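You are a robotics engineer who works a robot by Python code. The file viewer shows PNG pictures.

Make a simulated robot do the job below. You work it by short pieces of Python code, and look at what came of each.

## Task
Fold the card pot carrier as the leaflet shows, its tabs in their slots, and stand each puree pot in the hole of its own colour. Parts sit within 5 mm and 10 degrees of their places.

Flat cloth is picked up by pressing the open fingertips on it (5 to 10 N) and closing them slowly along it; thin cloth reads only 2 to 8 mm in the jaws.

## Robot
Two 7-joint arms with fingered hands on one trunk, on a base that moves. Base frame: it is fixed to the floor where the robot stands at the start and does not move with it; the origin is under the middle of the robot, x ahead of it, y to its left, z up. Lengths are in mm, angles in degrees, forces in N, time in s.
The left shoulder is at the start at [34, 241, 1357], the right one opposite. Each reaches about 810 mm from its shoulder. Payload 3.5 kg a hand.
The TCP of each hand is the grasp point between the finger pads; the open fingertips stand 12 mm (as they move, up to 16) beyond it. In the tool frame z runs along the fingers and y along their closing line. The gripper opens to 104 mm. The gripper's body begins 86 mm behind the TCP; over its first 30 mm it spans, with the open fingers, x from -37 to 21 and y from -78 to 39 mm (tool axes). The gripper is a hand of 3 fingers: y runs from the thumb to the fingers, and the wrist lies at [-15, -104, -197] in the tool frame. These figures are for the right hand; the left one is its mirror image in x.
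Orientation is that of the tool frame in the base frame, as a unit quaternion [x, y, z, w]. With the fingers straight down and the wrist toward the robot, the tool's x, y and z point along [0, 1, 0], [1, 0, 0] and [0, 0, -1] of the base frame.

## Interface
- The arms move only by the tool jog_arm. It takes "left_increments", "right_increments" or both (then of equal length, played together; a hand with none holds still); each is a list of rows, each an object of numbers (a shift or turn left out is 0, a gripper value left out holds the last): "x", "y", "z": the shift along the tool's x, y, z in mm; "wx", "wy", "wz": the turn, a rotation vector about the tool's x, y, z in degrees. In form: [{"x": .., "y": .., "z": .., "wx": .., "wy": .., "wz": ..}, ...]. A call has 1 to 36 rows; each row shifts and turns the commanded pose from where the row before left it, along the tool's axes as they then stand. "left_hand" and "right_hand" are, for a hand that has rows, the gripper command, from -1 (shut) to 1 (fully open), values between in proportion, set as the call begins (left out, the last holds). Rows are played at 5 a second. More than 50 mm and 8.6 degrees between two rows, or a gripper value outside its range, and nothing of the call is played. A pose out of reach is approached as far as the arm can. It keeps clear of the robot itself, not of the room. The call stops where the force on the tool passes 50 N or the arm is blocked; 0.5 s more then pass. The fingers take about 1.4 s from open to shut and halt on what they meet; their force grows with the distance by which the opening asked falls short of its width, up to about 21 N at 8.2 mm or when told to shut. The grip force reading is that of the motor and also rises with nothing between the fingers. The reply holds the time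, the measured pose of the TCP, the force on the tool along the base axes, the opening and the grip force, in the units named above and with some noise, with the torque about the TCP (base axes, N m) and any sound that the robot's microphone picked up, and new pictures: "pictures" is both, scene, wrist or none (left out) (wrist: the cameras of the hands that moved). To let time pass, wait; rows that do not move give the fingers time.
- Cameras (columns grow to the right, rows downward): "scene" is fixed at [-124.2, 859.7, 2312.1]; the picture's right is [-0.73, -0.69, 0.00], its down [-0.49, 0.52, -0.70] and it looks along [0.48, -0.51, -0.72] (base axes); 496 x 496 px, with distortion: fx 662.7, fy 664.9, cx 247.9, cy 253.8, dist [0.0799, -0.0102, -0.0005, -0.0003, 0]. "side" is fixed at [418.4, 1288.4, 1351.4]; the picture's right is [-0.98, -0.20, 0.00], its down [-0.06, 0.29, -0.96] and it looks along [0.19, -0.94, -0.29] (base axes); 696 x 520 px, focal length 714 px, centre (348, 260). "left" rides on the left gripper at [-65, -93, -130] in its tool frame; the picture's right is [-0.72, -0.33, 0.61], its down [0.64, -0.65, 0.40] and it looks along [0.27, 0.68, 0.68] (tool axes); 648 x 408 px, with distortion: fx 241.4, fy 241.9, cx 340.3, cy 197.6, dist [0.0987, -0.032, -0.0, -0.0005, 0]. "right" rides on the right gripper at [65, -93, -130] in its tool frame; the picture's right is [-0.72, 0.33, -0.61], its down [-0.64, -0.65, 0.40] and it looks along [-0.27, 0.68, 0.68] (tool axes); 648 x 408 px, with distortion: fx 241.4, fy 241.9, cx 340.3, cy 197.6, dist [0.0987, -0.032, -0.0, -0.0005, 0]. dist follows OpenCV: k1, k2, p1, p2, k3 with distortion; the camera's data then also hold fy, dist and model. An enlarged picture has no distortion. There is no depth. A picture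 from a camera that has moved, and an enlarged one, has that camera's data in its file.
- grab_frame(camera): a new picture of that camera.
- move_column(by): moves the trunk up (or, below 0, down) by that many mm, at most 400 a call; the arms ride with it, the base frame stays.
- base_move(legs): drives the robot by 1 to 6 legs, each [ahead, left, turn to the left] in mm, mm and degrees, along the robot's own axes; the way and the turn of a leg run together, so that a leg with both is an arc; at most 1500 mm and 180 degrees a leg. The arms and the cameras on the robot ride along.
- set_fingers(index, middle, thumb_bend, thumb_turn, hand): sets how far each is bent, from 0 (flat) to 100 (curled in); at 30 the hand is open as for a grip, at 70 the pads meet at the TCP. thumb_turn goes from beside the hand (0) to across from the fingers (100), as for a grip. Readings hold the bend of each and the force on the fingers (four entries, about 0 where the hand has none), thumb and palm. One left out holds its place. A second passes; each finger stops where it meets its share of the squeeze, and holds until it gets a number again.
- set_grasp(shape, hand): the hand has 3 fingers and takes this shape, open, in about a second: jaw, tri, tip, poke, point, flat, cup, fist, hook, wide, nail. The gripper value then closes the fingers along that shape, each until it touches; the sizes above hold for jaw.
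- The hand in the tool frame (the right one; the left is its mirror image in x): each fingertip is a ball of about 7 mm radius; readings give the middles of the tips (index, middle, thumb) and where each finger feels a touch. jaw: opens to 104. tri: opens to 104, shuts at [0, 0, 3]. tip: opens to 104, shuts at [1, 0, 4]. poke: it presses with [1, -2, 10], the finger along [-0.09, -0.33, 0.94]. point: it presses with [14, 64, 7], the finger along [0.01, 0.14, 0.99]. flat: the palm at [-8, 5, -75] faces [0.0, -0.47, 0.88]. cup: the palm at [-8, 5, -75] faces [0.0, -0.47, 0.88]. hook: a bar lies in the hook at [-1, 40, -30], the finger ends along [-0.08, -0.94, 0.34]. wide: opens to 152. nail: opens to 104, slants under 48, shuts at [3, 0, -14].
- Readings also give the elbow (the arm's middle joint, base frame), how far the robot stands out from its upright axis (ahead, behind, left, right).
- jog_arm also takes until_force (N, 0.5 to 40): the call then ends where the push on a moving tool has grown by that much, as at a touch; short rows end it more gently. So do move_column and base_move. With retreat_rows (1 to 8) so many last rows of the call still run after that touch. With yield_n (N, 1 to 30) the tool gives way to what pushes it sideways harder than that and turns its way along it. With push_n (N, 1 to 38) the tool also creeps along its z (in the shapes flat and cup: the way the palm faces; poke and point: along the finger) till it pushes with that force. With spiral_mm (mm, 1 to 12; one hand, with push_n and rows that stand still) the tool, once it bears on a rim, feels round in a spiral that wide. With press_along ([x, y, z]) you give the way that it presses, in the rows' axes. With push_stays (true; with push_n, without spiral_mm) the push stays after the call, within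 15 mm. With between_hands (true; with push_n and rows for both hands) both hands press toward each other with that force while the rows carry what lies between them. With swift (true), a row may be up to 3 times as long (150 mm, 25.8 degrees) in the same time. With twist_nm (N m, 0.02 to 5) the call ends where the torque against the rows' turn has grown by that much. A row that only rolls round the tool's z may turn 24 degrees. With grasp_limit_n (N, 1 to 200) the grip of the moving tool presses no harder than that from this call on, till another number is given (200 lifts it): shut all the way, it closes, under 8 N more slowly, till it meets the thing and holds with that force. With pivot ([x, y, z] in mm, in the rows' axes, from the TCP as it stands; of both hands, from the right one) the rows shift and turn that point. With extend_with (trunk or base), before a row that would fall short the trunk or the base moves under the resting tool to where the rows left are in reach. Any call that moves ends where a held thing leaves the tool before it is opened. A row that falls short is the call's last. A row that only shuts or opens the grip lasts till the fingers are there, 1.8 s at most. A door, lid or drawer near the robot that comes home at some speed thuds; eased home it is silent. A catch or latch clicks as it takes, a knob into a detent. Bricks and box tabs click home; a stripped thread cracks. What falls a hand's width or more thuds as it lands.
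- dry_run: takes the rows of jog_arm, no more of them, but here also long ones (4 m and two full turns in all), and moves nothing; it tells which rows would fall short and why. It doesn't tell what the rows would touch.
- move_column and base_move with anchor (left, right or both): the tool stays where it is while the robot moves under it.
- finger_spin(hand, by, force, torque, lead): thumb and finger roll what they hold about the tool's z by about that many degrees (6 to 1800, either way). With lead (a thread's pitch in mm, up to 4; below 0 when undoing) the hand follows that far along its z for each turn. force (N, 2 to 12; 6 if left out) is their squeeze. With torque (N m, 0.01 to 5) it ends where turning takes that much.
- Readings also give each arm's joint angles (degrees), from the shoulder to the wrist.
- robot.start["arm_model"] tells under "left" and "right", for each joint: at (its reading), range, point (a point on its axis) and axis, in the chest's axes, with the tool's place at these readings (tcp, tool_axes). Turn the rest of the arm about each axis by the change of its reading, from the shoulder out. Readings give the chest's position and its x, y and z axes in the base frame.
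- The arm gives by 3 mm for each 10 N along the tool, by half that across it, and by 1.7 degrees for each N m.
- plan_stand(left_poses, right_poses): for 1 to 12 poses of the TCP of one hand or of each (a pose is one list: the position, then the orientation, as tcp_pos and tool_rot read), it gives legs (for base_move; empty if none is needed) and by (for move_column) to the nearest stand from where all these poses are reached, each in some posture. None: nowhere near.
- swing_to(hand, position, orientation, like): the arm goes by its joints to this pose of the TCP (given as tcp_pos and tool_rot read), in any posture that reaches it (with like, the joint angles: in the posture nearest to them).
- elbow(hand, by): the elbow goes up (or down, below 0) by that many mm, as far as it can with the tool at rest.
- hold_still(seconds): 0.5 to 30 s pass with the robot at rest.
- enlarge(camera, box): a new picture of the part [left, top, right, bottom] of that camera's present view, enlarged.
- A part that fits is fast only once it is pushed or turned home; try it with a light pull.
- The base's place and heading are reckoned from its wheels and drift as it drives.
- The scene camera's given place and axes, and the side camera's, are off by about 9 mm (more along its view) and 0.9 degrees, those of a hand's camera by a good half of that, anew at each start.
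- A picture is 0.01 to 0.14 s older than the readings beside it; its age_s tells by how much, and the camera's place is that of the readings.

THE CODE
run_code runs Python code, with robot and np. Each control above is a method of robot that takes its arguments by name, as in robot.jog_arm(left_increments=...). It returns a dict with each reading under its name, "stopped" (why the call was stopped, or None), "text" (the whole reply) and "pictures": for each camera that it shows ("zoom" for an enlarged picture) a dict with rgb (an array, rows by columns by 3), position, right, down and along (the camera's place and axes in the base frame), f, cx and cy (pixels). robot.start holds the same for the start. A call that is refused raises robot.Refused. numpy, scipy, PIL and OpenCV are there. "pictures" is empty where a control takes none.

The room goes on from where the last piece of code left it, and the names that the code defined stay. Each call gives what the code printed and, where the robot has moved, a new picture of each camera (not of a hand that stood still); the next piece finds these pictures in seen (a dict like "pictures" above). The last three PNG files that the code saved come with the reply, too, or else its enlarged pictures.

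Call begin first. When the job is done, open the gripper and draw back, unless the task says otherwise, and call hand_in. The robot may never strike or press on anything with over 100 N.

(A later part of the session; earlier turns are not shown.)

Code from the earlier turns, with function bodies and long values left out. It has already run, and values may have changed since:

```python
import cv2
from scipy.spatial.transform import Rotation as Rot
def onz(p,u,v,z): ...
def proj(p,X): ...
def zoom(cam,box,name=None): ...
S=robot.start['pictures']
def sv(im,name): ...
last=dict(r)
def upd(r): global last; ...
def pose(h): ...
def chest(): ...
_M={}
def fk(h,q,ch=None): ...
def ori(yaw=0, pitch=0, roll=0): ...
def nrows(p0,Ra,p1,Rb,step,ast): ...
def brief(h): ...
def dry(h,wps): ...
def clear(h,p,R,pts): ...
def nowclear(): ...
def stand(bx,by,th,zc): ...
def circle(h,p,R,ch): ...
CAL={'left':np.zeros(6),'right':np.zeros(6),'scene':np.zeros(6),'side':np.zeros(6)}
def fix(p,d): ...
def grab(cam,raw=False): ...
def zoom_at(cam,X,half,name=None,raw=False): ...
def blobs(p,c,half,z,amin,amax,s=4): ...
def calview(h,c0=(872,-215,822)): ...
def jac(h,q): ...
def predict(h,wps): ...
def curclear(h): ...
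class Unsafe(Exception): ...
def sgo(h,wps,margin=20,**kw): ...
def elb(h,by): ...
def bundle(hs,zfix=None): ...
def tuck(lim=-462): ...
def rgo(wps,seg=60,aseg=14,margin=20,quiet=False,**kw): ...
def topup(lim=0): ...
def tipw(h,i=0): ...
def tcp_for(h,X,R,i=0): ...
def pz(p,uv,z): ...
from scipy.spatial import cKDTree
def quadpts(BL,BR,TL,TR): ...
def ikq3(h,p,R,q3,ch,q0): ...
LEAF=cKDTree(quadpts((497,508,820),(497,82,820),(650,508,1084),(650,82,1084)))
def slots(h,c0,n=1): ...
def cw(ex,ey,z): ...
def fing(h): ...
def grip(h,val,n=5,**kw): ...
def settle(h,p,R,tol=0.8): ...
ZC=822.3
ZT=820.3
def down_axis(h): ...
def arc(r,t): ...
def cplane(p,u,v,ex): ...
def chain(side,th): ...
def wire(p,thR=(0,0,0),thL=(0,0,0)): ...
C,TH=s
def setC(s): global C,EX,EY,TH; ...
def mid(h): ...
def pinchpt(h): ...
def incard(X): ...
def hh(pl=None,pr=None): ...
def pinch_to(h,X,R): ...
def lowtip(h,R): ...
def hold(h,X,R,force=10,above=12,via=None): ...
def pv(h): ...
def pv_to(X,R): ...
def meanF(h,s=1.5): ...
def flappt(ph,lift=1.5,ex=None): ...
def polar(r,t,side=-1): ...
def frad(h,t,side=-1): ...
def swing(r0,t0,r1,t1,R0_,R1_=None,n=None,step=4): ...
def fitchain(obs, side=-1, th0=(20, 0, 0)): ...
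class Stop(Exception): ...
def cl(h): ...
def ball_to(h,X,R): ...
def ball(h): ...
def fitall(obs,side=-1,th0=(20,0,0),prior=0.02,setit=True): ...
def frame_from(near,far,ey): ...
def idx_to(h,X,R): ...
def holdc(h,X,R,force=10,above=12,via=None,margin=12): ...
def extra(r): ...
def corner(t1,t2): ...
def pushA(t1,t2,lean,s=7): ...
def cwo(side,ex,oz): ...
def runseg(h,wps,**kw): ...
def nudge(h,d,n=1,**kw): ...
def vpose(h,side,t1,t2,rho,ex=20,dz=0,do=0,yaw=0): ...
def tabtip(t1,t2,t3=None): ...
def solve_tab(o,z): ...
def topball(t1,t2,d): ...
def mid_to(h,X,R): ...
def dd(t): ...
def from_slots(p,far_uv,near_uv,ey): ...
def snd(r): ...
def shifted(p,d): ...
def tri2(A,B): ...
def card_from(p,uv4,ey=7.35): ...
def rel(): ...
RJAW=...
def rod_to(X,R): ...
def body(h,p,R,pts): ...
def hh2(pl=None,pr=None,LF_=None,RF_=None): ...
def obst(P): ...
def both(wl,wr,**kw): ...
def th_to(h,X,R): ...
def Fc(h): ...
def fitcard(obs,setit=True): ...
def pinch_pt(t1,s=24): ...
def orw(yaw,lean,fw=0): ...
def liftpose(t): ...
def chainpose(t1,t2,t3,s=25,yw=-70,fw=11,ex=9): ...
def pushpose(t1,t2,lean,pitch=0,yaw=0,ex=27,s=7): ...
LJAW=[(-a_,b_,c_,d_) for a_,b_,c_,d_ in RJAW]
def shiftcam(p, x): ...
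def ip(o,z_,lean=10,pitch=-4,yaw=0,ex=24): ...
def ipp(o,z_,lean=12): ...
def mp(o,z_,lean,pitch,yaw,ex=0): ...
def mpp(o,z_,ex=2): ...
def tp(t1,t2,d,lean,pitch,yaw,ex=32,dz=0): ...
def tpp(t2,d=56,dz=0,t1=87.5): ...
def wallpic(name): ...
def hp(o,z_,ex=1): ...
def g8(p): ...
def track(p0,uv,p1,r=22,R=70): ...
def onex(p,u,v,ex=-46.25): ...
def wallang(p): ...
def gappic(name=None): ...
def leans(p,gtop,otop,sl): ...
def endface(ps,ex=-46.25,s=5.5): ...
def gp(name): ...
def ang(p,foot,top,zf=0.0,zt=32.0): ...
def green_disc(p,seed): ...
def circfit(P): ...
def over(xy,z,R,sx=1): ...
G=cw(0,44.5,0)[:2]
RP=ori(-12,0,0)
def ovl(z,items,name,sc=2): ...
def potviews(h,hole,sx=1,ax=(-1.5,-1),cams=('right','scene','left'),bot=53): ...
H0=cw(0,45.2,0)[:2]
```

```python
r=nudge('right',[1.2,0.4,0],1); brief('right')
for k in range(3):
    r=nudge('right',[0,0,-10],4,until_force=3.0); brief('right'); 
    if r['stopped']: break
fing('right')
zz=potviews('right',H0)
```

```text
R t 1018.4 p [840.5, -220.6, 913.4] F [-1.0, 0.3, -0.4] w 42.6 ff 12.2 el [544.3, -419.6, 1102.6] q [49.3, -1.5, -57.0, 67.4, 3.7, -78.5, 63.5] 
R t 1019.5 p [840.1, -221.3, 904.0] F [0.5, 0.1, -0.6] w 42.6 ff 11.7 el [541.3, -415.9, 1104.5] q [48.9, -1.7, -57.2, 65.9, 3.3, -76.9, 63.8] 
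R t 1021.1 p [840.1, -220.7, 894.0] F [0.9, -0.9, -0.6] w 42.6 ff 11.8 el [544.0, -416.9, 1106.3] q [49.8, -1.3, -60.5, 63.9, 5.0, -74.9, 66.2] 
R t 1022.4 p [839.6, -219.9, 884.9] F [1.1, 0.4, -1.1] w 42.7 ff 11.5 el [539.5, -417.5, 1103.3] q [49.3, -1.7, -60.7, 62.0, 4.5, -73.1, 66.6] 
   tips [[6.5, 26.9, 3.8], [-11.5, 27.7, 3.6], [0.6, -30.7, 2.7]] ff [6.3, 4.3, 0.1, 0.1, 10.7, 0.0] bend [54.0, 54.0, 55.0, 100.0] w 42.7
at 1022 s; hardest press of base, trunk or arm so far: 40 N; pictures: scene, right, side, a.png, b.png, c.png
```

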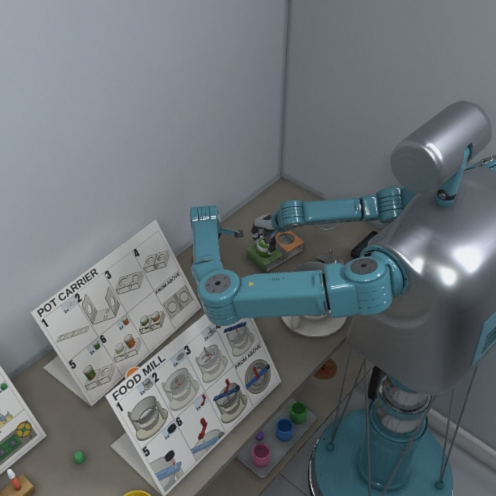

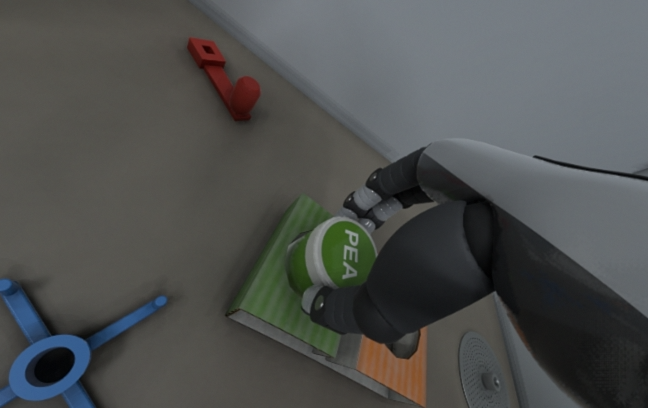

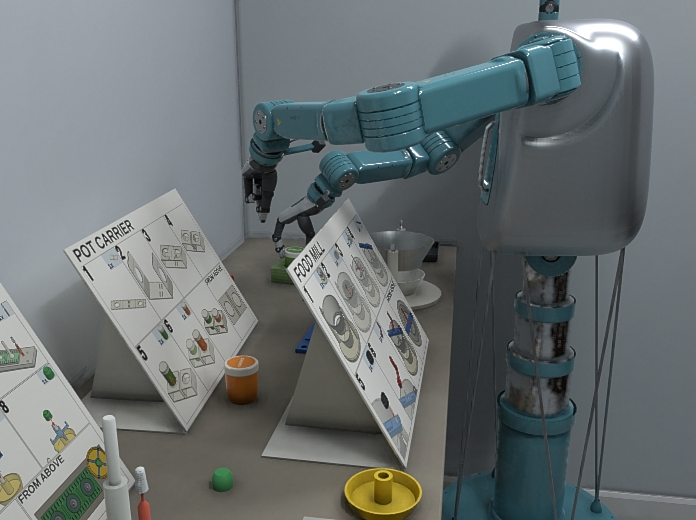

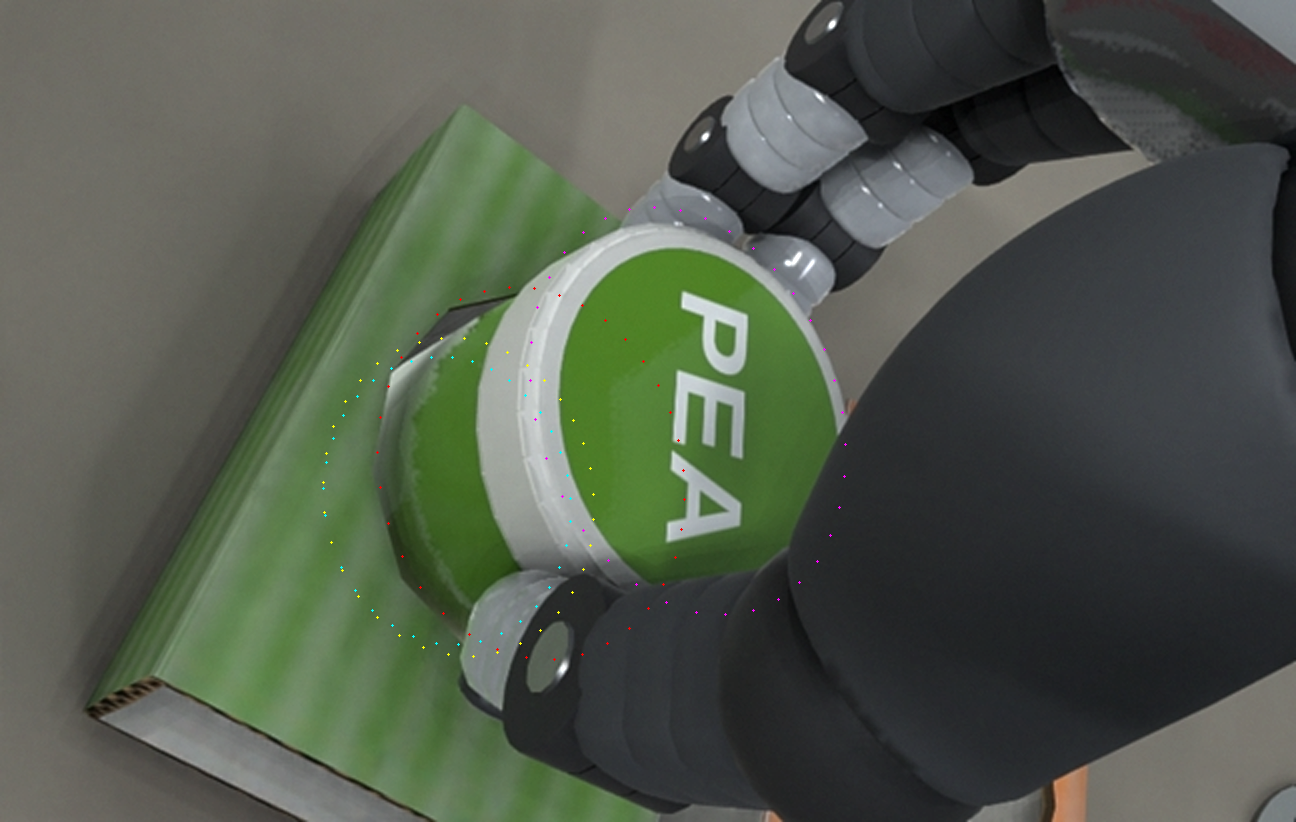

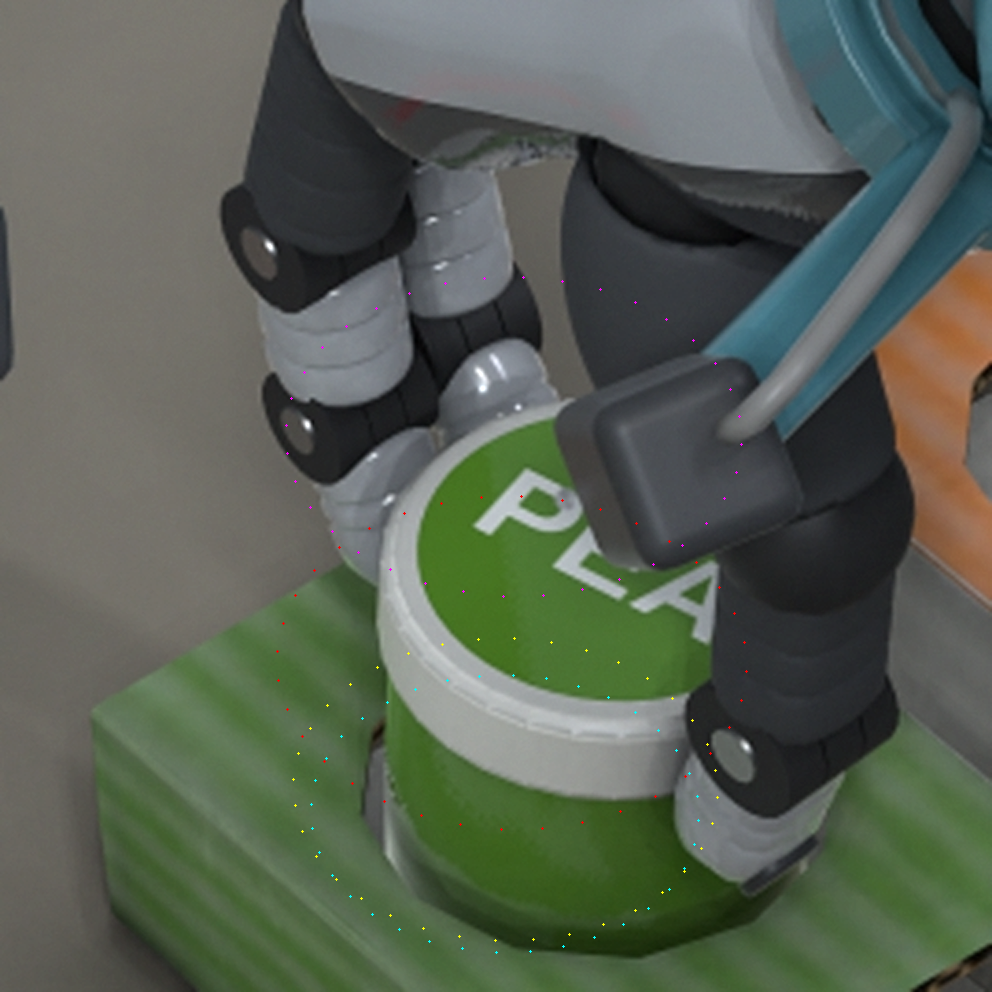

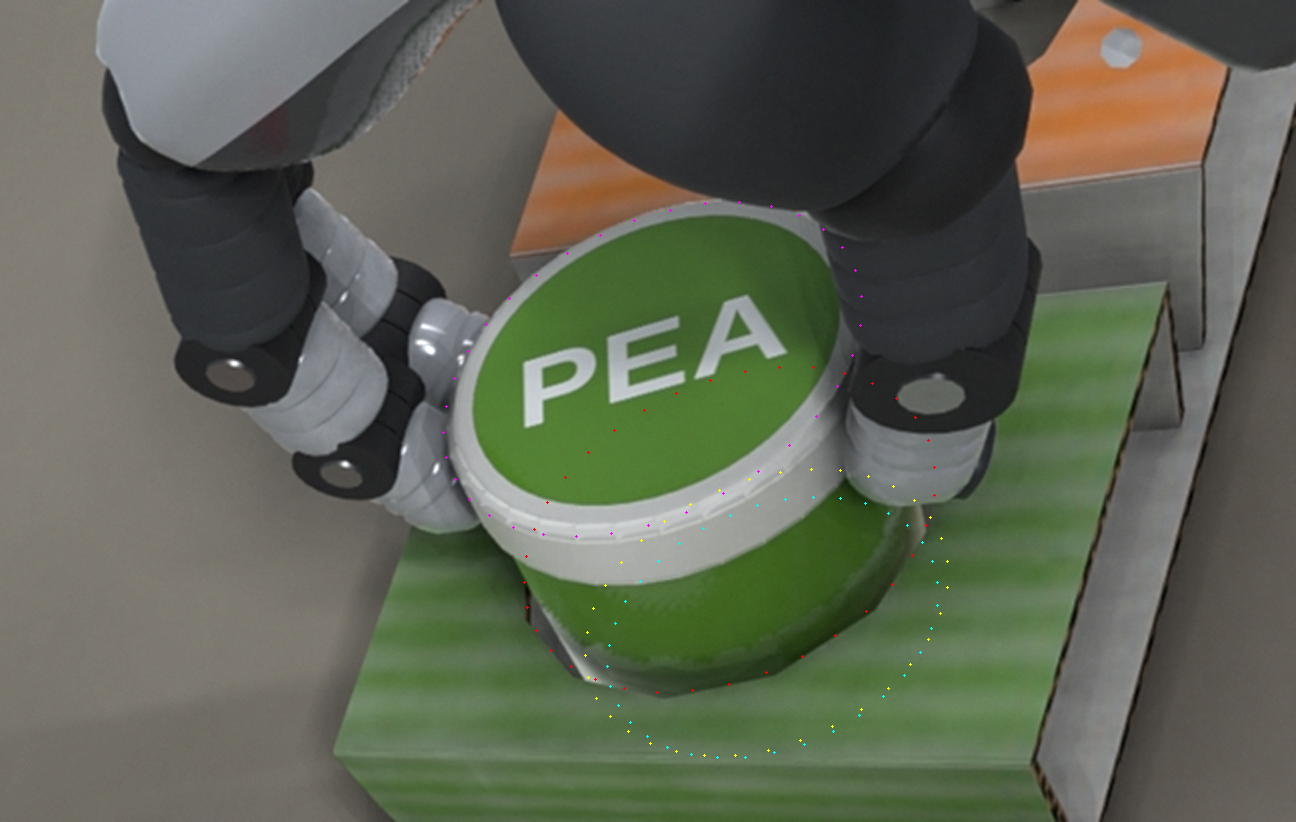

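```python
r=nudge('right',[0,-1.6,-3],2); brief('right')
r=nudge('right',[0,0,-11],11,until_force=2.5); brief('right')
r=upd(robot.hold_still(seconds=0.8)); print(r['right_force'], r['right_tcp_pos']); fing('right')
```

```text
R t 1023.1 p [841.2, -221.3, 882.6] F [-0.6, -0.4, -1.2] w 42.7 ff 11.7 el [539.5, -417.5, 1103.3] q [49.2, -1.6, -60.7, 61.8, 4.4, -72.7, 66.6] 
  >> stopped in row 9 (right hand): the force on the tool changed by as much as was asked; the commanded pose now lies on the row's line, as far along as the tool got
R t 1025.4 p [840.9, -221.1, 874.8] F [0.3, 0.1, 1.0] w 42.9 ff 12.2 el [546.4, -415.9, 1104.6] q [50.5, -1.1, -64.1, 60.4, 6.6, -71.3, 68.9] STOP:stopped in row 9 (right hand): the force on the tool changed by as much as was asked; the commanded pose now lies on the row's line, as far along as the tool got
[-0.3, 0.2, 0.4] [840.8, -220.9, 874.8]
   tips [[6.5, 26.9, 3.8], [-11.5, 27.7, 3.6], [0.0, -31.0, 2.5]] ff [6.4, 4.9, 0.0, 0.1, 11.4, 0.0] bend [54.0, 54.0, 53.0, 100.0] w 42.9
at 1026 s; hardest press of base, trunk or arm so far: 40 N; pictures: scene, right, side
```

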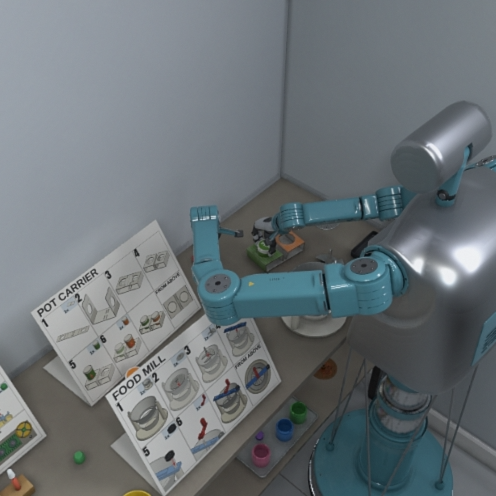

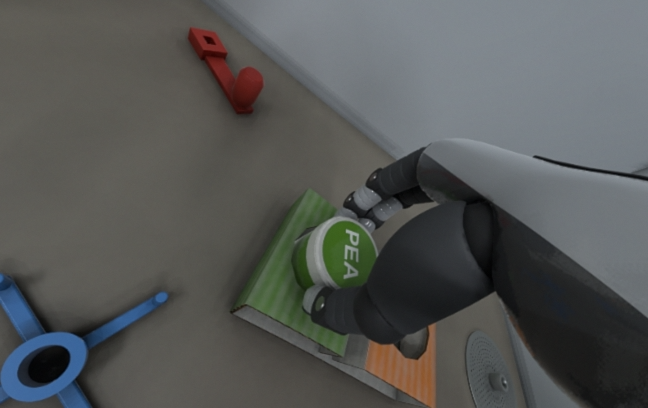

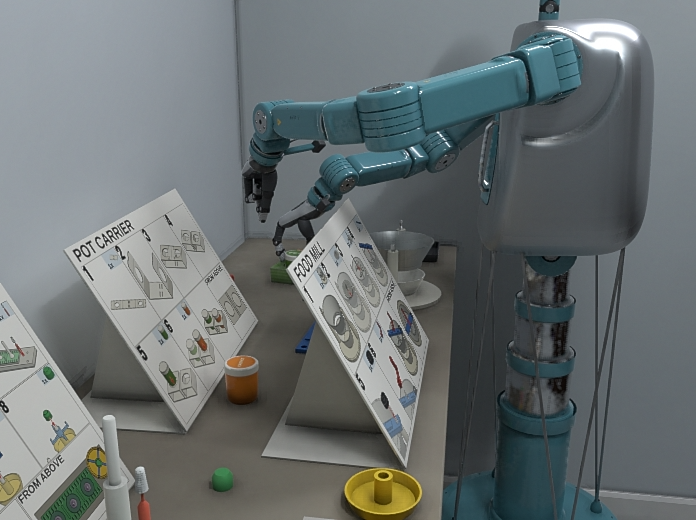

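```python
r=grip('right',-0.05,4)
r=grip('right',0.45,4)
p,R=pose('right')
r=sgo('right',[(np.r_[p[:2],945],R)],margin=15,step=15)
zr=zoom_at('right',np.r_[H0,860],70,'a.png')
zs=zoom_at('scene',np.r_[C-[10,0],860],95,'b.png')
zl=zoom_at('left',np.r_[H0,860],65,'c.png')
```

```text
R t 1027.6 p [841.0, -221.1, 874.7] F [0.4, -0.6, 0.2] w 49.3 ff 0.0 el [546.4, -415.9, 1104.6] q [50.5, -1.1, -64.1, 60.5, 6.5, -71.3, 68.9] 
   tips [[5.9, 31.4, 3.6], [-10.7, 32.1, 3.6], [0.2, -33.9, 3.4]] ff [0.1, 0.0, 0.0, 0.0, 0.0, 0.1] bend [51.0, 51.0, 51.0, 100.0] w 49.3
R t 1029.0 p [840.9, -221.1, 874.8] F [-0.1, 0.5, 0.1] w 74.6 ff 0.0 el [546.4, -415.9, 1104.6] q [50.5, -1.1, -64.1, 60.5, 6.5, -71.4, 68.9] 
   tips [[6.9, 43.5, 4.6], [-10.9, 45.1, 4.9], [-0.2, -46.2, 3.1]] ff [0.0, 0.0, 0.1, 0.0, 0.0, 0.0] bend [41.0, 41.0, 42.0, 99.0] w 74.6
R t 1030.4 p [839.7, -223.2, 945.4] F [0.4, 0.1, -0.1] w 74.7 ff 0.1 el [555.2, -432.8, 1121.4] q [53.6, 1.2, -60.5, 72.1, 9.4, -83.0, 65.6] 
   elbow forecast [ 558.9 -431.3 1122.7] min clear wallR 97
at 1030 s; hardest press of base, trunk or arm so far: 40 N; pictures: scene, right, side, a.png, b.png, c.png
```

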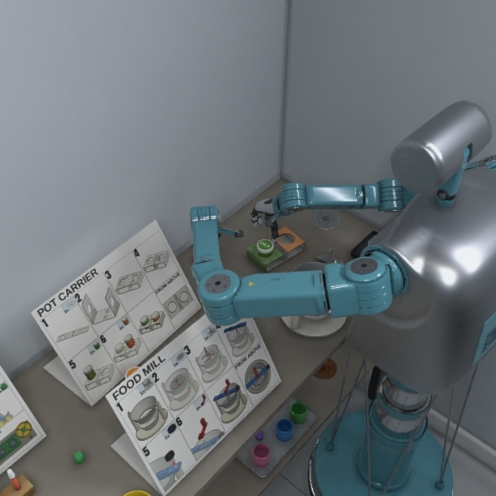

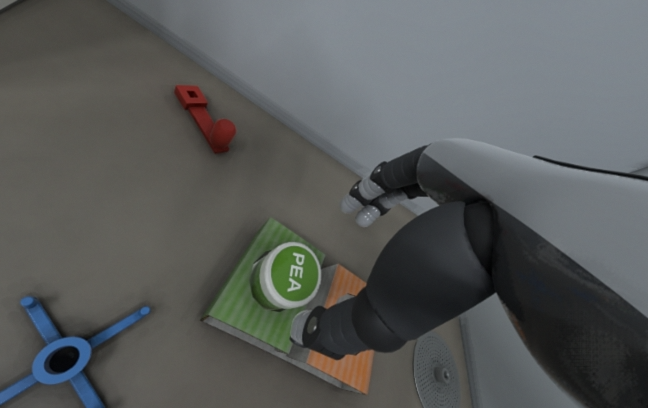

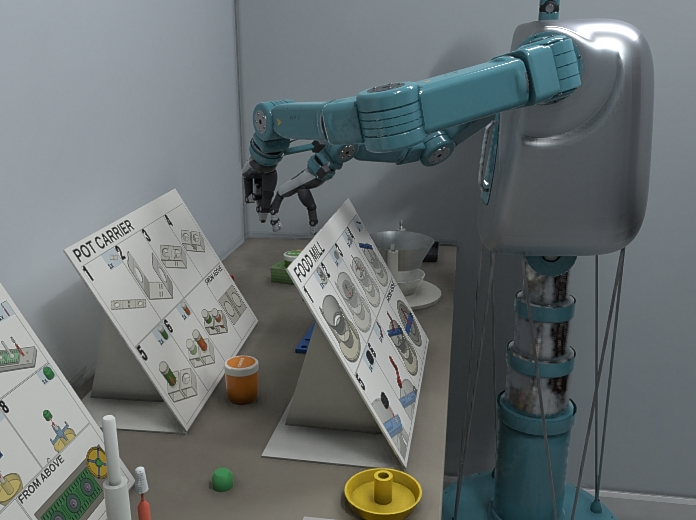

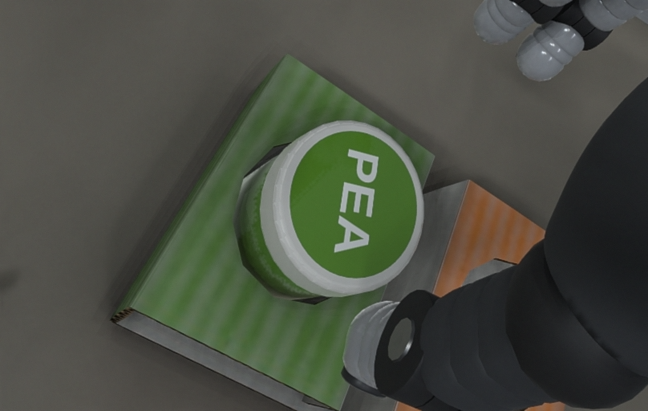

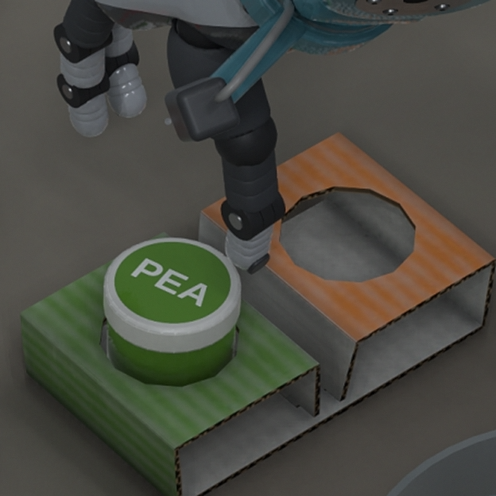

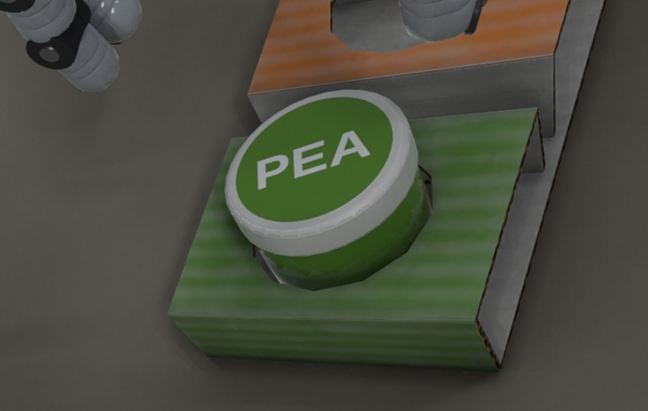

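```python
def lidfit(z,seed,zt=ZC+60):
    cs=green_disc(z,seed); P=np.array([onz(z,u,v,zt)[:2] for u,v in cs]); return circfit(P)
for z,seed in ((zr,(320,200)),(zl,(300,200))):
    c_,r_,s_=lidfit(z,seed); print(c_.round(1),round(r_,1),round(s_,2),incard(np.r_[c_,ZC]))
print({k:v for k,v in last.items() if k not in('text','pictures') and not k.startswith(('left_','right_'))})
```

```text
[ 838.4 -224.3] 21.7 0.1 [-0. 43.  0.]
[ 840.  -224.7] 21.5 0.12 [ 1.6 42.8  0. ]
{'stopped': None, 'time_s': 1030.4, 'trunk travel left (down, up)': [-400.0, 354.0], 'robot x, y, heading': [281.8, -197.8, -2.0], 'stands out': [630.0, 240.0, 505.0, 305.0], 'chest position': [303.9, -201.1, 1305.0], 'chest axes': [[0.9976, -0.0323, -0.0617], [0.0323, 0.9995, 0.0], [0.0617, -0.002, 0.9981]], "left joints allow a turn about the tool's z of": [70.0, -160.0], 'left hand out of reach, approached as far as the arm can': 'row 10 (row 10: joint 4 at its end (1 is at the shoulder); short by 22.0 mm and 5.0 degrees)', "right joints allow a turn about the tool's z of": [50.0, -100.0], 'right hand out of reach, approached as far as the arm can': 'row 1', 'stopped in row 15 (left hand)': "the force on the tool changed by as much as was asked; the commanded pose now lies on the row's line, as far along as the tool got", 'the left forearm leant on something, up to 42 N': '', 'hardest press of base, trunk or arm so far': '40 N', 'stops so far': 1, 'the left forearm leant on something, up to 40 N': '', 'stopped in row 26 (right hand)': "the force on the tool changed by as much as was asked; the commanded pose now lies on the row's line, as far along as the tool got", 'stopped in row 1 (right hand)': 'the held thing left the tool; the commanded pose is now the measured one', 'stopped in row 7 (right hand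)': "the force on the tool changed by as much as was asked; the commanded pose now lies on the row's line, as far along as the tool got", 'stopped in row 16 (left hand)': "the force on the tool changed by as much as was asked; the commanded pose now lies on the row's line, as far along as the tool got", 'stopped in row 18 (right hand)': "the force on the tool changed by as much as was asked; the commanded pose now lies on the row's line, as far along as the tool got", 'stopped in row 15 (right hand)': 'the held thing left the tool; the commanded pose is now the measured one', 'stopped in row 16 (right hand)': "the force on the tool changed by as much as was asked; the commanded pose now lies on the row's line, as far along as the tool got", 'stopped in row 14 (left hand)': "the force on the tool changed by as much as was asked; the commanded pose now lies on the row's line, as far along as the tool got", 'stopped in row 12 (right hand)': 'the held thing left the tool; the commanded pose is now the measured one', 'stopped in row 25 (left hand)': "the force on the tool changed by as much as was asked; the commanded pose now lies on the row's line, as far along as the tool got", 'stopped in row 27 (left hand)': "the force on the tool changed by as much as was asked; the commanded pose now lies on the row's line, as far along as the tool got", 'stopped in row 10 (left hand)': "the force on the tool changed by as much as was asked; the commanded pose now lies on the row's line, as far along as the tool got", 'stopped in row 8 (left hand)': "the force on the tool changed by as much as was asked; the commanded pose now lies on the row's line, as far along as the tool got", 'heard': 'click, click', 'stopped in row 8 (right hand)': "the force on the tool changed by as much as was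 asked; the commanded pose now lies on the row's line, as far along as the tool got", 'stopped in row 6 (right hand)': "the force on the tool changed by as much as was asked; the commanded pose now lies on the row's line, as far along as the tool got", 'stopped in row 7 (left hand)': 'the held thing left the tool; the commanded pose is now the measured one', 'stopped in row 9 (right hand)': "the force on the tool changed by as much as was asked; the commanded pose now lies on the row's line, as far along as the tool got"}
at 1030 s; hardest press of base, trunk or arm so far: 40 N; pictures: none, as the robot has not moved
```

```python
z1=zoom('side',[130,180,470,490],'a.png')
z2=zoom('scene',[20,250,300,496],'b.png')
z3=zoom('scene',[170,260,496,496],'c.png')
print(CAL)
print(LEAF.data.min(0),LEAF.data.max(0))
```

```text
{'left': array([ 5.9, -0.4,  1.5, -0. ,  0.2, -0.2]), 'right': array([-5. , -2.7,  9.1, -0.1,  0.3, -0.4]), 'scene': array([0., 0., 0., 0., 0., 0.]), 'side': array([0., 0., 0., 0., 0., 0.])}
[497.  82. 820.] [ 650.  508. 1084.]
at 1030 s; hardest press of base, trunk or arm so far: 40 N; pictures: a.png, b.png, c.png
```

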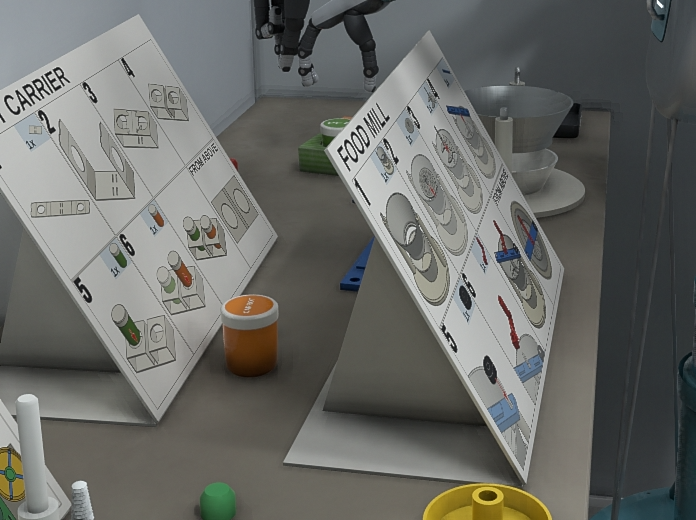

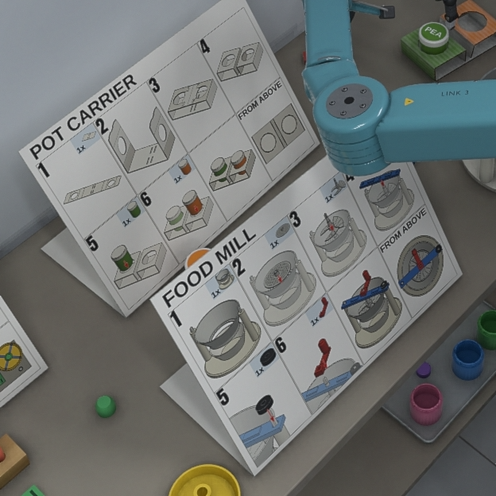

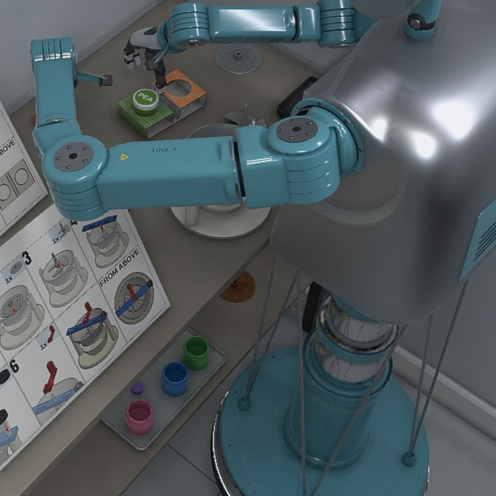

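```python
def jac2(h,q,ch):
    p,R,pts,ax=fk(h,q,ch); J=np.concatenate([np.cross(ax,p-pts),200*ax],1).T; return p,R,pts,J
def simpath(h,q,ch,wps,ev_from=0):
    q=np.array(q,float); p0,Ra,_,_=fk(h,q,ch); worst={}; err=0; rg=_M[h][5]
    for j,(p1,Rb) in enumerate(wps):
        p1=np.array(p1,float); n=nrows(p0,Ra,p1,Rb,25,7); rv=Rot.from_matrix(Ra.T@Rb).as_rotvec()
        for i in range(1,n+1):
            pt=p0+(p1-p0)*i/n; Rt=Ra@Rot.from_rotvec(rv*i/n).as_matrix()
            for it in range(3):
                p,R,pts,J=jac2(h,q,ch); e=np.concatenate([pt-p,200*Rot.from_matrix(Rt@R.T).as_rotvec()])
                q=q+np.degrees(J.T@np.linalg.solve(J@J.T+25*np.eye(6),e)); q=np.clip(q,rg[:,0],rg[:,1])
            err=max(err,np.linalg.norm(e))
            if j>=ev_from:
                for k,v in clear(h,p,R,pts).items(): worst[k]=min(worst.get(k,999),v)
        p0,Ra=p1,Rb
    return worst,err,pts[3],q
print(_M['right'][5].T); print(_M['left'][5].T)
print(onz(z1,284,463,ZT),onz(z2,160,385,ZT),onz(z2,255,476,ZT),onz(z1,526,483,ZT), onz(z1,251,306,881))
res=[]
for h,sg in (('right',1),('left',-1)):
  q0=np.array(last[h+'_joint angles'],float)
  for zc in (1305,1357):
    for bx in (200,270):
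      for by in ((150,250,350,450) if h=='right' else (250,350,450,550)):
        ch=stand(bx,by,0,zc); p0,R0_,_,_=fk(h,q0,ch)
        for yw in (45,65,85):
            R=ori(sg*yw,0,0)
            w_,err,el,q=simpath(h,q0,ch,[(np.r_[p0[:2],1150],R0_),((765,354,1150),R),((765,354,873),R)],ev_from=2)
            if err<8: res.append((min(w_['millleaf'],w_['potleaf']),h,zc,bx,by,yw,round(err,1),el.round(),q.round()))
res.sort(key=lambda t:-t[0])
for t in res[:25]: print(t)
```

```text
[[ -66.  -23. -147.    2. -164. -115. -172.]
 [ 170.  147.  147.  144.  164.  115.  172.]]
[[ -66.  -23. -147.    2. -164. -115. -172.]
 [ 170.  147.  147.  144.  164.  115.  172.]]
[702.3 489.5 820.3] [671.4 504.4 820.3] [479.1 501.  820.3] [509.2 478.  820.3] [781.4 339.1 881. ]
(4, 'left', 1305, 270, 450, 85, np.float64(0.0), array([ 570.,  633., 1160.]), array([ 64.,  -6., -82.,  39.,  94., -48., -54.]))
(3, 'left', 1305, 270, 350, 85, np.float64(0.0), array([ 570.,  635., 1154.]), array([ 63.,  14., -82.,  59.,  94., -49., -53.]))
(0, 'left', 1357, 270, 350, 85, np.float64(0.1), array([ 554.,  591., 1187.]), array([ 57.,   5., -80.,  40.,  99., -48., -69.]))
(-2, 'left', 1357, 270, 250, 85, np.float64(0.0), array([ 542.,  568., 1188.]), array([ 56.,  20., -78.,  50., 103., -51., -74.]))
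(-7, 'left', 1305, 270, 350, 65, np.float64(0.0), array([ 568.,  661., 1161.]), array([ 65.,  19., -90.,  72.,  74., -37., -13.]))
(-7, 'left', 1305, 270, 450, 65, np.float64(0.0), array([ 577.,  667., 1162.]), array([ 66.,   1., -92.,  56.,  74., -36., -10.]))
(-8, 'left', 1305, 270, 250, 85, np.float64(0.0), array([ 549.,  606., 1158.]), array([ 61.,  28., -79.,  66.,  99., -52., -62.]))
(-9, 'left', 1357, 270, 350, 65, np.float64(0.0), array([ 551.,  630., 1188.]), array([ 58.,  13., -89.,  58.,  81., -33., -27.]))
(-10, 'left', 1357, 270, 450, 65, np.float64(0.1), array([ 547.,  624., 1191.]), array([ 58.,  -7., -88.,  36.,  83., -33., -30.]))
(-12, 'left', 1305, 200, 250, 85, np.float64(0.4), array([ 514.,  499., 1175.]), array([ 67.,   6., -72.,  21., 107., -63., -87.]))
(-12, 'left', 1357, 270, 250, 65, np.float64(0.0), array([ 530.,  603., 1192.]), array([ 56.,  27., -85.,  65.,  89., -34., -40.]))
(-13, 'right', 1357, 270, 350, 85, np.float64(0.1), array([ 535.,  130., 1164.]), array([ 49.,   0., -53.,  38.,  73., -57., -70.]))
(-15, 'left', 1357, 200, 250, 65, np.float64(0.5), array([ 490.,  504., 1198.]), array([ 59.,   8., -72.,  24., 103., -46., -71.]))
(-16, 'right', 1305, 200, 450, 85, np.float64(0.5), array([ 510.,  215., 1166.]), array([ 63.,   2., -41.,  19.,  75., -68., -87.]))
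(-17, 'left', 1305, 270, 250, 65, np.float64(0.0), array([ 539.,  632., 1165.]), array([ 62.,  33., -86.,  78.,  83., -38., -27.]))
(-19, 'right', 1357, 200, 450, 65, np.float64(0.5), array([ 483.,  211., 1187.]), array([ 55.,   3., -44.,  23.,  75., -51., -71.]))
(-19, 'right', 1357, 270, 250, 65, np.float64(0.1), array([ 527.,   95., 1172.]), array([ 50., -12., -59.,  33.,  58., -41., -37.]))
(-20, 'right', 1357, 270, 450, 85, np.float64(0.0), array([ 520.,  157., 1152.]), array([ 45.,  14., -49.,  50.,  77., -63., -74.]))
(-20, 'left', 1357, 270, 350, 45, np.float64(0.0), array([ 552.,  641., 1193.]), array([ 60.,  15., -95.,  67.,  48., -31.,  26.]))
(-20, 'left', 1357, 270, 450, 45, np.float64(0.0), array([ 553.,  641., 1194.]), array([ 60.,  -4., -98.,  49.,  51., -31.,  27.]))
(-21, 'left', 1305, 270, 450, 45, np.float64(0.0), array([ 580.,  671., 1168.]), array([ 68.,   2., -98.,  65.,  47., -39.,  36.]))
(-22, 'right', 1305, 270, 250, 85, np.float64(0.1), array([ 549.,   91., 1137.]), array([ 55., -11., -53.,  36.,  65., -58., -58.]))
(-23, 'left', 1357, 270, 250, 45, np.float64(0.0), array([ 530.,  616., 1201.]), array([ 58.,  30., -93.,  75.,  56., -28.,  13.]))
(-24, 'left', 1305, 270, 350, 45, np.float64(0.0), array([ 569.,  666., 1165.]), array([ 66.,  20., -95.,  80.,  46., -39.,  32.]))
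(-25, 'left', 1305, 200, 350, 65, np.float64(0.0), array([ 508.,  591., 1163.]), array([ 65.,   5., -80.,  41.,  91., -42., -42.]))
at 1030 s; hardest press of base, trunk or arm so far: 40 N; pictures: none, as the robot has not moved
```

```python
s0=S['scene'] if 'scene' in S else S['pictures']['scene']
print('orig',onz(s0,196,473,ZT),onz(s0,306,364,ZT))
print('now',onz(z2,255,476,ZT),onz(z2,461,276,ZT))
LEAF_now=LEAF
LEAF_home=cKDTree(quadpts((499,403,820),(511,-9,820),(650,407,1084),(662,-9,1084)))
LEAF=LEAF_home
res=[]
h='left'; q0=np.array(last[h+'_joint angles'],float)
for zc in (1305,):
    for bx in (200,240,270):
      for by in (250,350,450,550):
        ch=stand(bx,by,0,zc); p0,R0_,_,_=fk(h,q0,ch)
        for yw in (55,70,85):
            R=ori(-yw,0,0)
            w_,err,el,q=simpath(h,q0,ch,[(np.r_[p0[:2],1150],R0_),((783,347,1150),R),((783,347,873),R)],ev_from=2)
            if err<8: res.append((min(w_['millleaf'],w_['potleaf']),h,zc,bx,by,yw,round(err,1),el.round(),q.round()))
res.sort(key=lambda t:-t[0])
for t in res[:12]: print(t)
O=cw(0,-43.5,0)[:2]
for yw in (-20,-35,-50):
    print(yw,simpath('left',q0,chest(),[((830,-150,1100),ori(-35,0,0)),over(O,1000,ori(yw,0,0),-1),over(O,875,ori(yw,0,0),-1)],ev_from=1))
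LEAF=LEAF_now
for tgt,Rn in [((640,60,1220),ori(-30,15,0)),((620,80,1240),ori(-20,30,0))]:
    print('L',predict('left',[((830,-20,1180),ori(-40,5,0)),(tgt,Rn)]))
for tgt,Rn in [((660,-380,1200),ori(10,25,0)),((640,-380,1230),ori(10,35,0))]:
    print('R',predict('right',[((800,-330,1050),ori(0,10,0)),(tgt,Rn)]))
```

```text
orig [467.2 411.7 820.3] [474.6  -3.3 820.3]
now [479.1 501.  820.3] [486.5  87.2 820.3]
(38, 'left', 1305, 240, 250, 85, np.float64(0.0), array([ 542.,  547., 1163.]), array([ 64.,  16., -76.,  43., 104., -58., -75.]))
(38, 'left', 1305, 240, 350, 85, np.float64(0.2), array([ 549.,  558., 1169.]), array([ 66.,  -1., -76.,  28., 101., -55., -73.]))
(38, 'left', 1305, 270, 250, 85, np.float64(0.0), array([ 558.,  584., 1158.]), array([ 62.,  23., -78.,  58., 101., -53., -66.]))
(38, 'left', 1305, 270, 350, 85, np.float64(0.0), array([ 574.,  610., 1157.]), array([ 64.,   9., -80.,  50.,  96., -51., -59.]))
(38, 'left', 1305, 270, 450, 85, np.float64(1.5), array([ 560.,  575., 1179.]), array([ 66., -19., -76.,  11., 100., -51., -73.]))
(13, 'left', 1305, 200, 250, 70, np.float64(0.1), array([ 509.,  521., 1167.]), array([ 65.,  11., -74.,  33., 101., -51., -66.]))
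(13, 'left', 1305, 240, 250, 70, np.float64(0.0), array([ 531.,  581., 1160.]), array([ 63.,  23., -79.,  57.,  95., -46., -50.]))
(13, 'left', 1305, 240, 350, 70, np.float64(0.0), array([ 546.,  605., 1160.]), array([ 64.,   8., -82.,  48.,  90., -43., -42.]))
(13, 'left', 1305, 240, 450, 70, np.float64(7.2), array([ 522.,  547., 1191.]), array([ 66., -17., -77.,  14.,  94., -43., -54.]))
(13, 'left', 1305, 270, 250, 70, np.float64(0.0), array([ 549.,  609., 1161.]), array([ 62.,  28., -82.,  69.,  91., -42., -41.]))
(13, 'left', 1305, 270, 350, 70, np.float64(0.0), array([ 572.,  636., 1158.]), array([ 64.,  14., -86.,  62.,  84., -40., -31.]))
(13, 'left', 1305, 270, 450, 70, np.float64(0.0), array([ 572.,  634., 1162.]), array([ 65.,  -5., -86.,  42.,  85., -40., -31.]))
-20 ({'millleaf': 48, 'potleaf': 249, 'mill': 75, 'wallR': 220, 'wallB': 202, 'imp': 97}, np.float64(0.01386042037075681), array([ 590.3,  -40.9, 1167.6]), array([ 66.5,  -8.1, -95. ,  48.4,  36.6, -48.2,  60.2]))
-35 ({'millleaf': 42, 'potleaf': 248, 'mill': 66, 'wallR': 250, 'wallB': 202, 'imp': 99}, np.float64(0.01626061089910492), array([ 594.2,  -26.4, 1167.2]), array([ 66.6,  -5.3, -93.4,  48.5,  46.6, -40.1,  38.2]))
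-50 ({'millleaf': 42, 'potleaf': 248, 'mill': 49, 'wallR': 256, 'wallB': 201, 'imp': 109}, np.float64(0.03170023317121399), array([ 594.2,  -25.6, 1167. ]), array([ 66.2,  -5.1, -90.1,  43.5,  64.9, -35.4,   6.3]))
L ({'millleaf': 109, 'potleaf': 124, 'mill': 203, 'wallR': 545, 'wallB': 182, 'imp': 387}, np.float64(9.556408078669314), array([ 324.4,  341.3, 1314.8]), array([ 93.2,  98.3, -67.5, 144. ,  88.2, -54. ,  25.5]))
L ({'millleaf': 109, 'potleaf': 124, 'mill': 203, 'wallR': 545, 'wallB': 182, 'imp': 387}, np.float64(113.503018666957), array([ 204.9,  313.6, 1314.6]), array([ 93. , 121.9, -70.8, 144. ,  77.1, -34.8,  33.1]))
R ({'millleaf': 228, 'potleaf': 259, 'mill': 106, 'wallR': -137, 'wallB': 204, 'imp': 199}, np.float64(88.59443074213443), array([ 476.9, -668.3, 1182.3]), array([  51.1,   50.1,  -34.5,  144. ,   35.2, -100.9,   60.2]))
R ({'millleaf': 228, 'potleaf': 259, 'mill': 106, 'wallR': -166, 'wallB': 204, 'imp': 199}, np.float64(175.15475456150548), array([ 436.4, -698.8, 1196.9]), array([ 44.9,  59.9, -29.3, 144. ,  29.2, -96.7,  66.4]))
at 1030 s; hardest press of base, trunk or arm so far: 40 N; pictures: none, as the robot has not moved
```

```python
r=sgo('left',[(np.array([850,0,1170.]),ori(-35,15,0))],margin=20)
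for tgt,Rn in [((850,-280,1160),ori(5,30,0)),((880,-300,1160),ori(5,40,0)),((880,-320,1160),ori(0,45,0))]:
    print('R',predict('right',[(tgt,Rn)]),hh2(None,(np.array(tgt,float),Rn),LJAW,RJAW))
```

```text
L t 1032.3 p [850.1, 0.7, 1170.8] F [0.9, 0.1, -0.1] w 0.0 ff 7.6 el [520.5, 273.9, 1287.6] q [84.8, 58.0, -73.0, 102.2, 76.7, -49.4, 13.2] 
   elbow forecast [ 521.   274.4 1285.3] min clear millleaf 173
R ({'millleaf': 223, 'potleaf': 254, 'mill': 110, 'wallR': -17, 'wallB': 202, 'imp': 204}, np.float64(3.691823844797601e-06), array([ 562.1, -545.4, 1162.5]), array([ 60.7,  22.7, -56.6, 111.9,   7.3, -82.2,  56.3])) (202, (5, 5))
R ({'millleaf': 224, 'potleaf': 254, 'mill': 109, 'wallR': -37, 'wallB': 200, 'imp': 204}, np.float64(3.6304828806243585e-06), array([ 548.1, -566.2, 1155.6]), array([ 58.2,  27.1, -58.7, 109.7,  -3. , -69.7,  61.3])) (228, (5, 5))
R ({'millleaf': 224, 'potleaf': 254, 'mill': 109, 'wallR': -44, 'wallB': 201, 'imp': 203}, np.float64(4.211846916417491e-06), array([ 540.6, -573.3, 1150.1]), array([ 56.6,  28.7, -60.9, 111.1, -12.4, -71.6,  67.4])) (238, (5, 5))
at 1032 s; hardest press of base, trunk or arm so far: 40 N; pictures: scene, left, side
```

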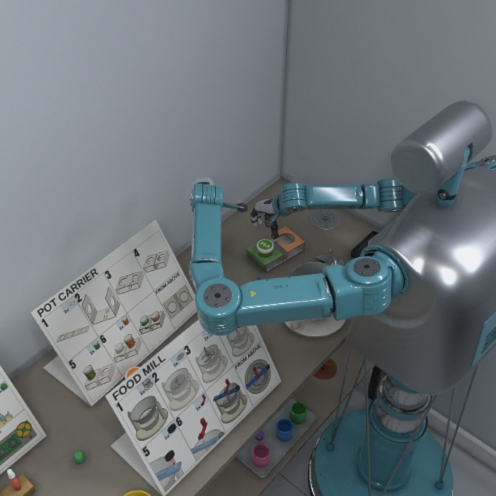

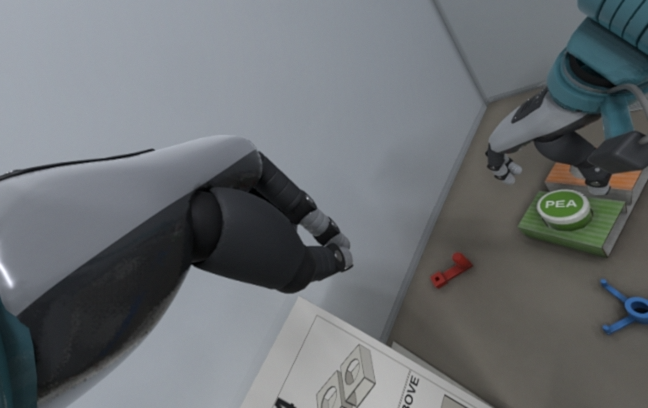

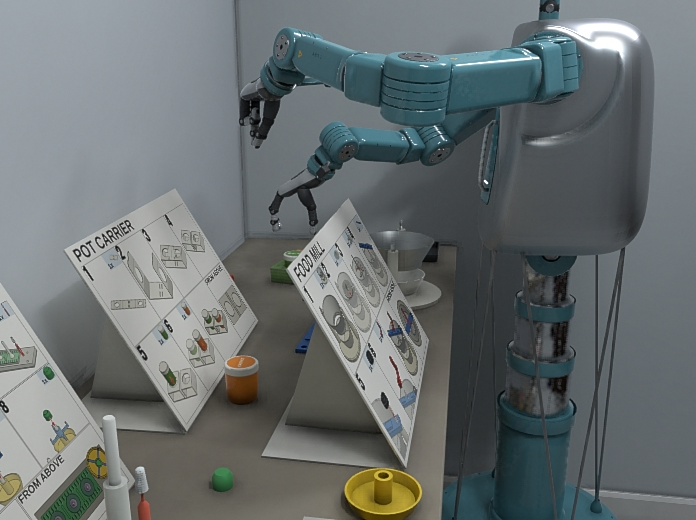

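```python
r=rgo([((845,-260,1040),ori(-5,15,0))],margin=20)
r=upd(robot.base_move(legs=[[-40,120,0]])); print(r['robot x, y, heading'],r['stopped']); brief('right'); print(curclear('right'),curclear('left'))
p,R=pose('right')
print(predict('right',[(np.r_[p[0],p[1]-20,1175],ori(0,25,0))]))
```

```text
R t 1035.4 p [844.0, -261.5, 1040.0] F [0.8, -0.5, 0.5] w 74.7 ff 0.0 el [522.0, -452.6, 1084.2] q [43.1, 4.2, -44.1, 96.4, -7.4, -86.3, 46.6] 
    {'millleaf': 256, 'potleaf': 320, 'mill': 154, 'wallR': 77, 'wallB': 216, 'imp': 198}
[245.5, -81.7, -1.7] None
R t 1037.1 p [809.9, -141.7, 1038.6] F [0.0, -0.4, 0.2] w 74.7 ff 0.0 el [488.2, -332.7, 1084.3] q [43.2, 4.2, -44.1, 96.2, -7.4, -86.3, 46.6] 
{'millleaf': 136, 'potleaf': 253, 'mill': 91, 'wallR': 197, 'wallB': 252, 'imp': 198} {'millleaf': 162, 'potleaf': 230, 'mill': 349, 'wallR': 698, 'wallB': 236, 'imp': 567}
({'millleaf': 142, 'potleaf': 259, 'mill': 93, 'wallR': 177, 'wallB': 253, 'imp': 199}, np.float64(3.442949857720353e-07), array([ 519.3, -351.6, 1122.3]), array([ 52.2,   7.2, -39. , 109.4,  -1.7, -93.6,  38.5]))
at 1037 s; hardest press of base, trunk or arm so far: 40 N; pictures: scene, right, left, side
```

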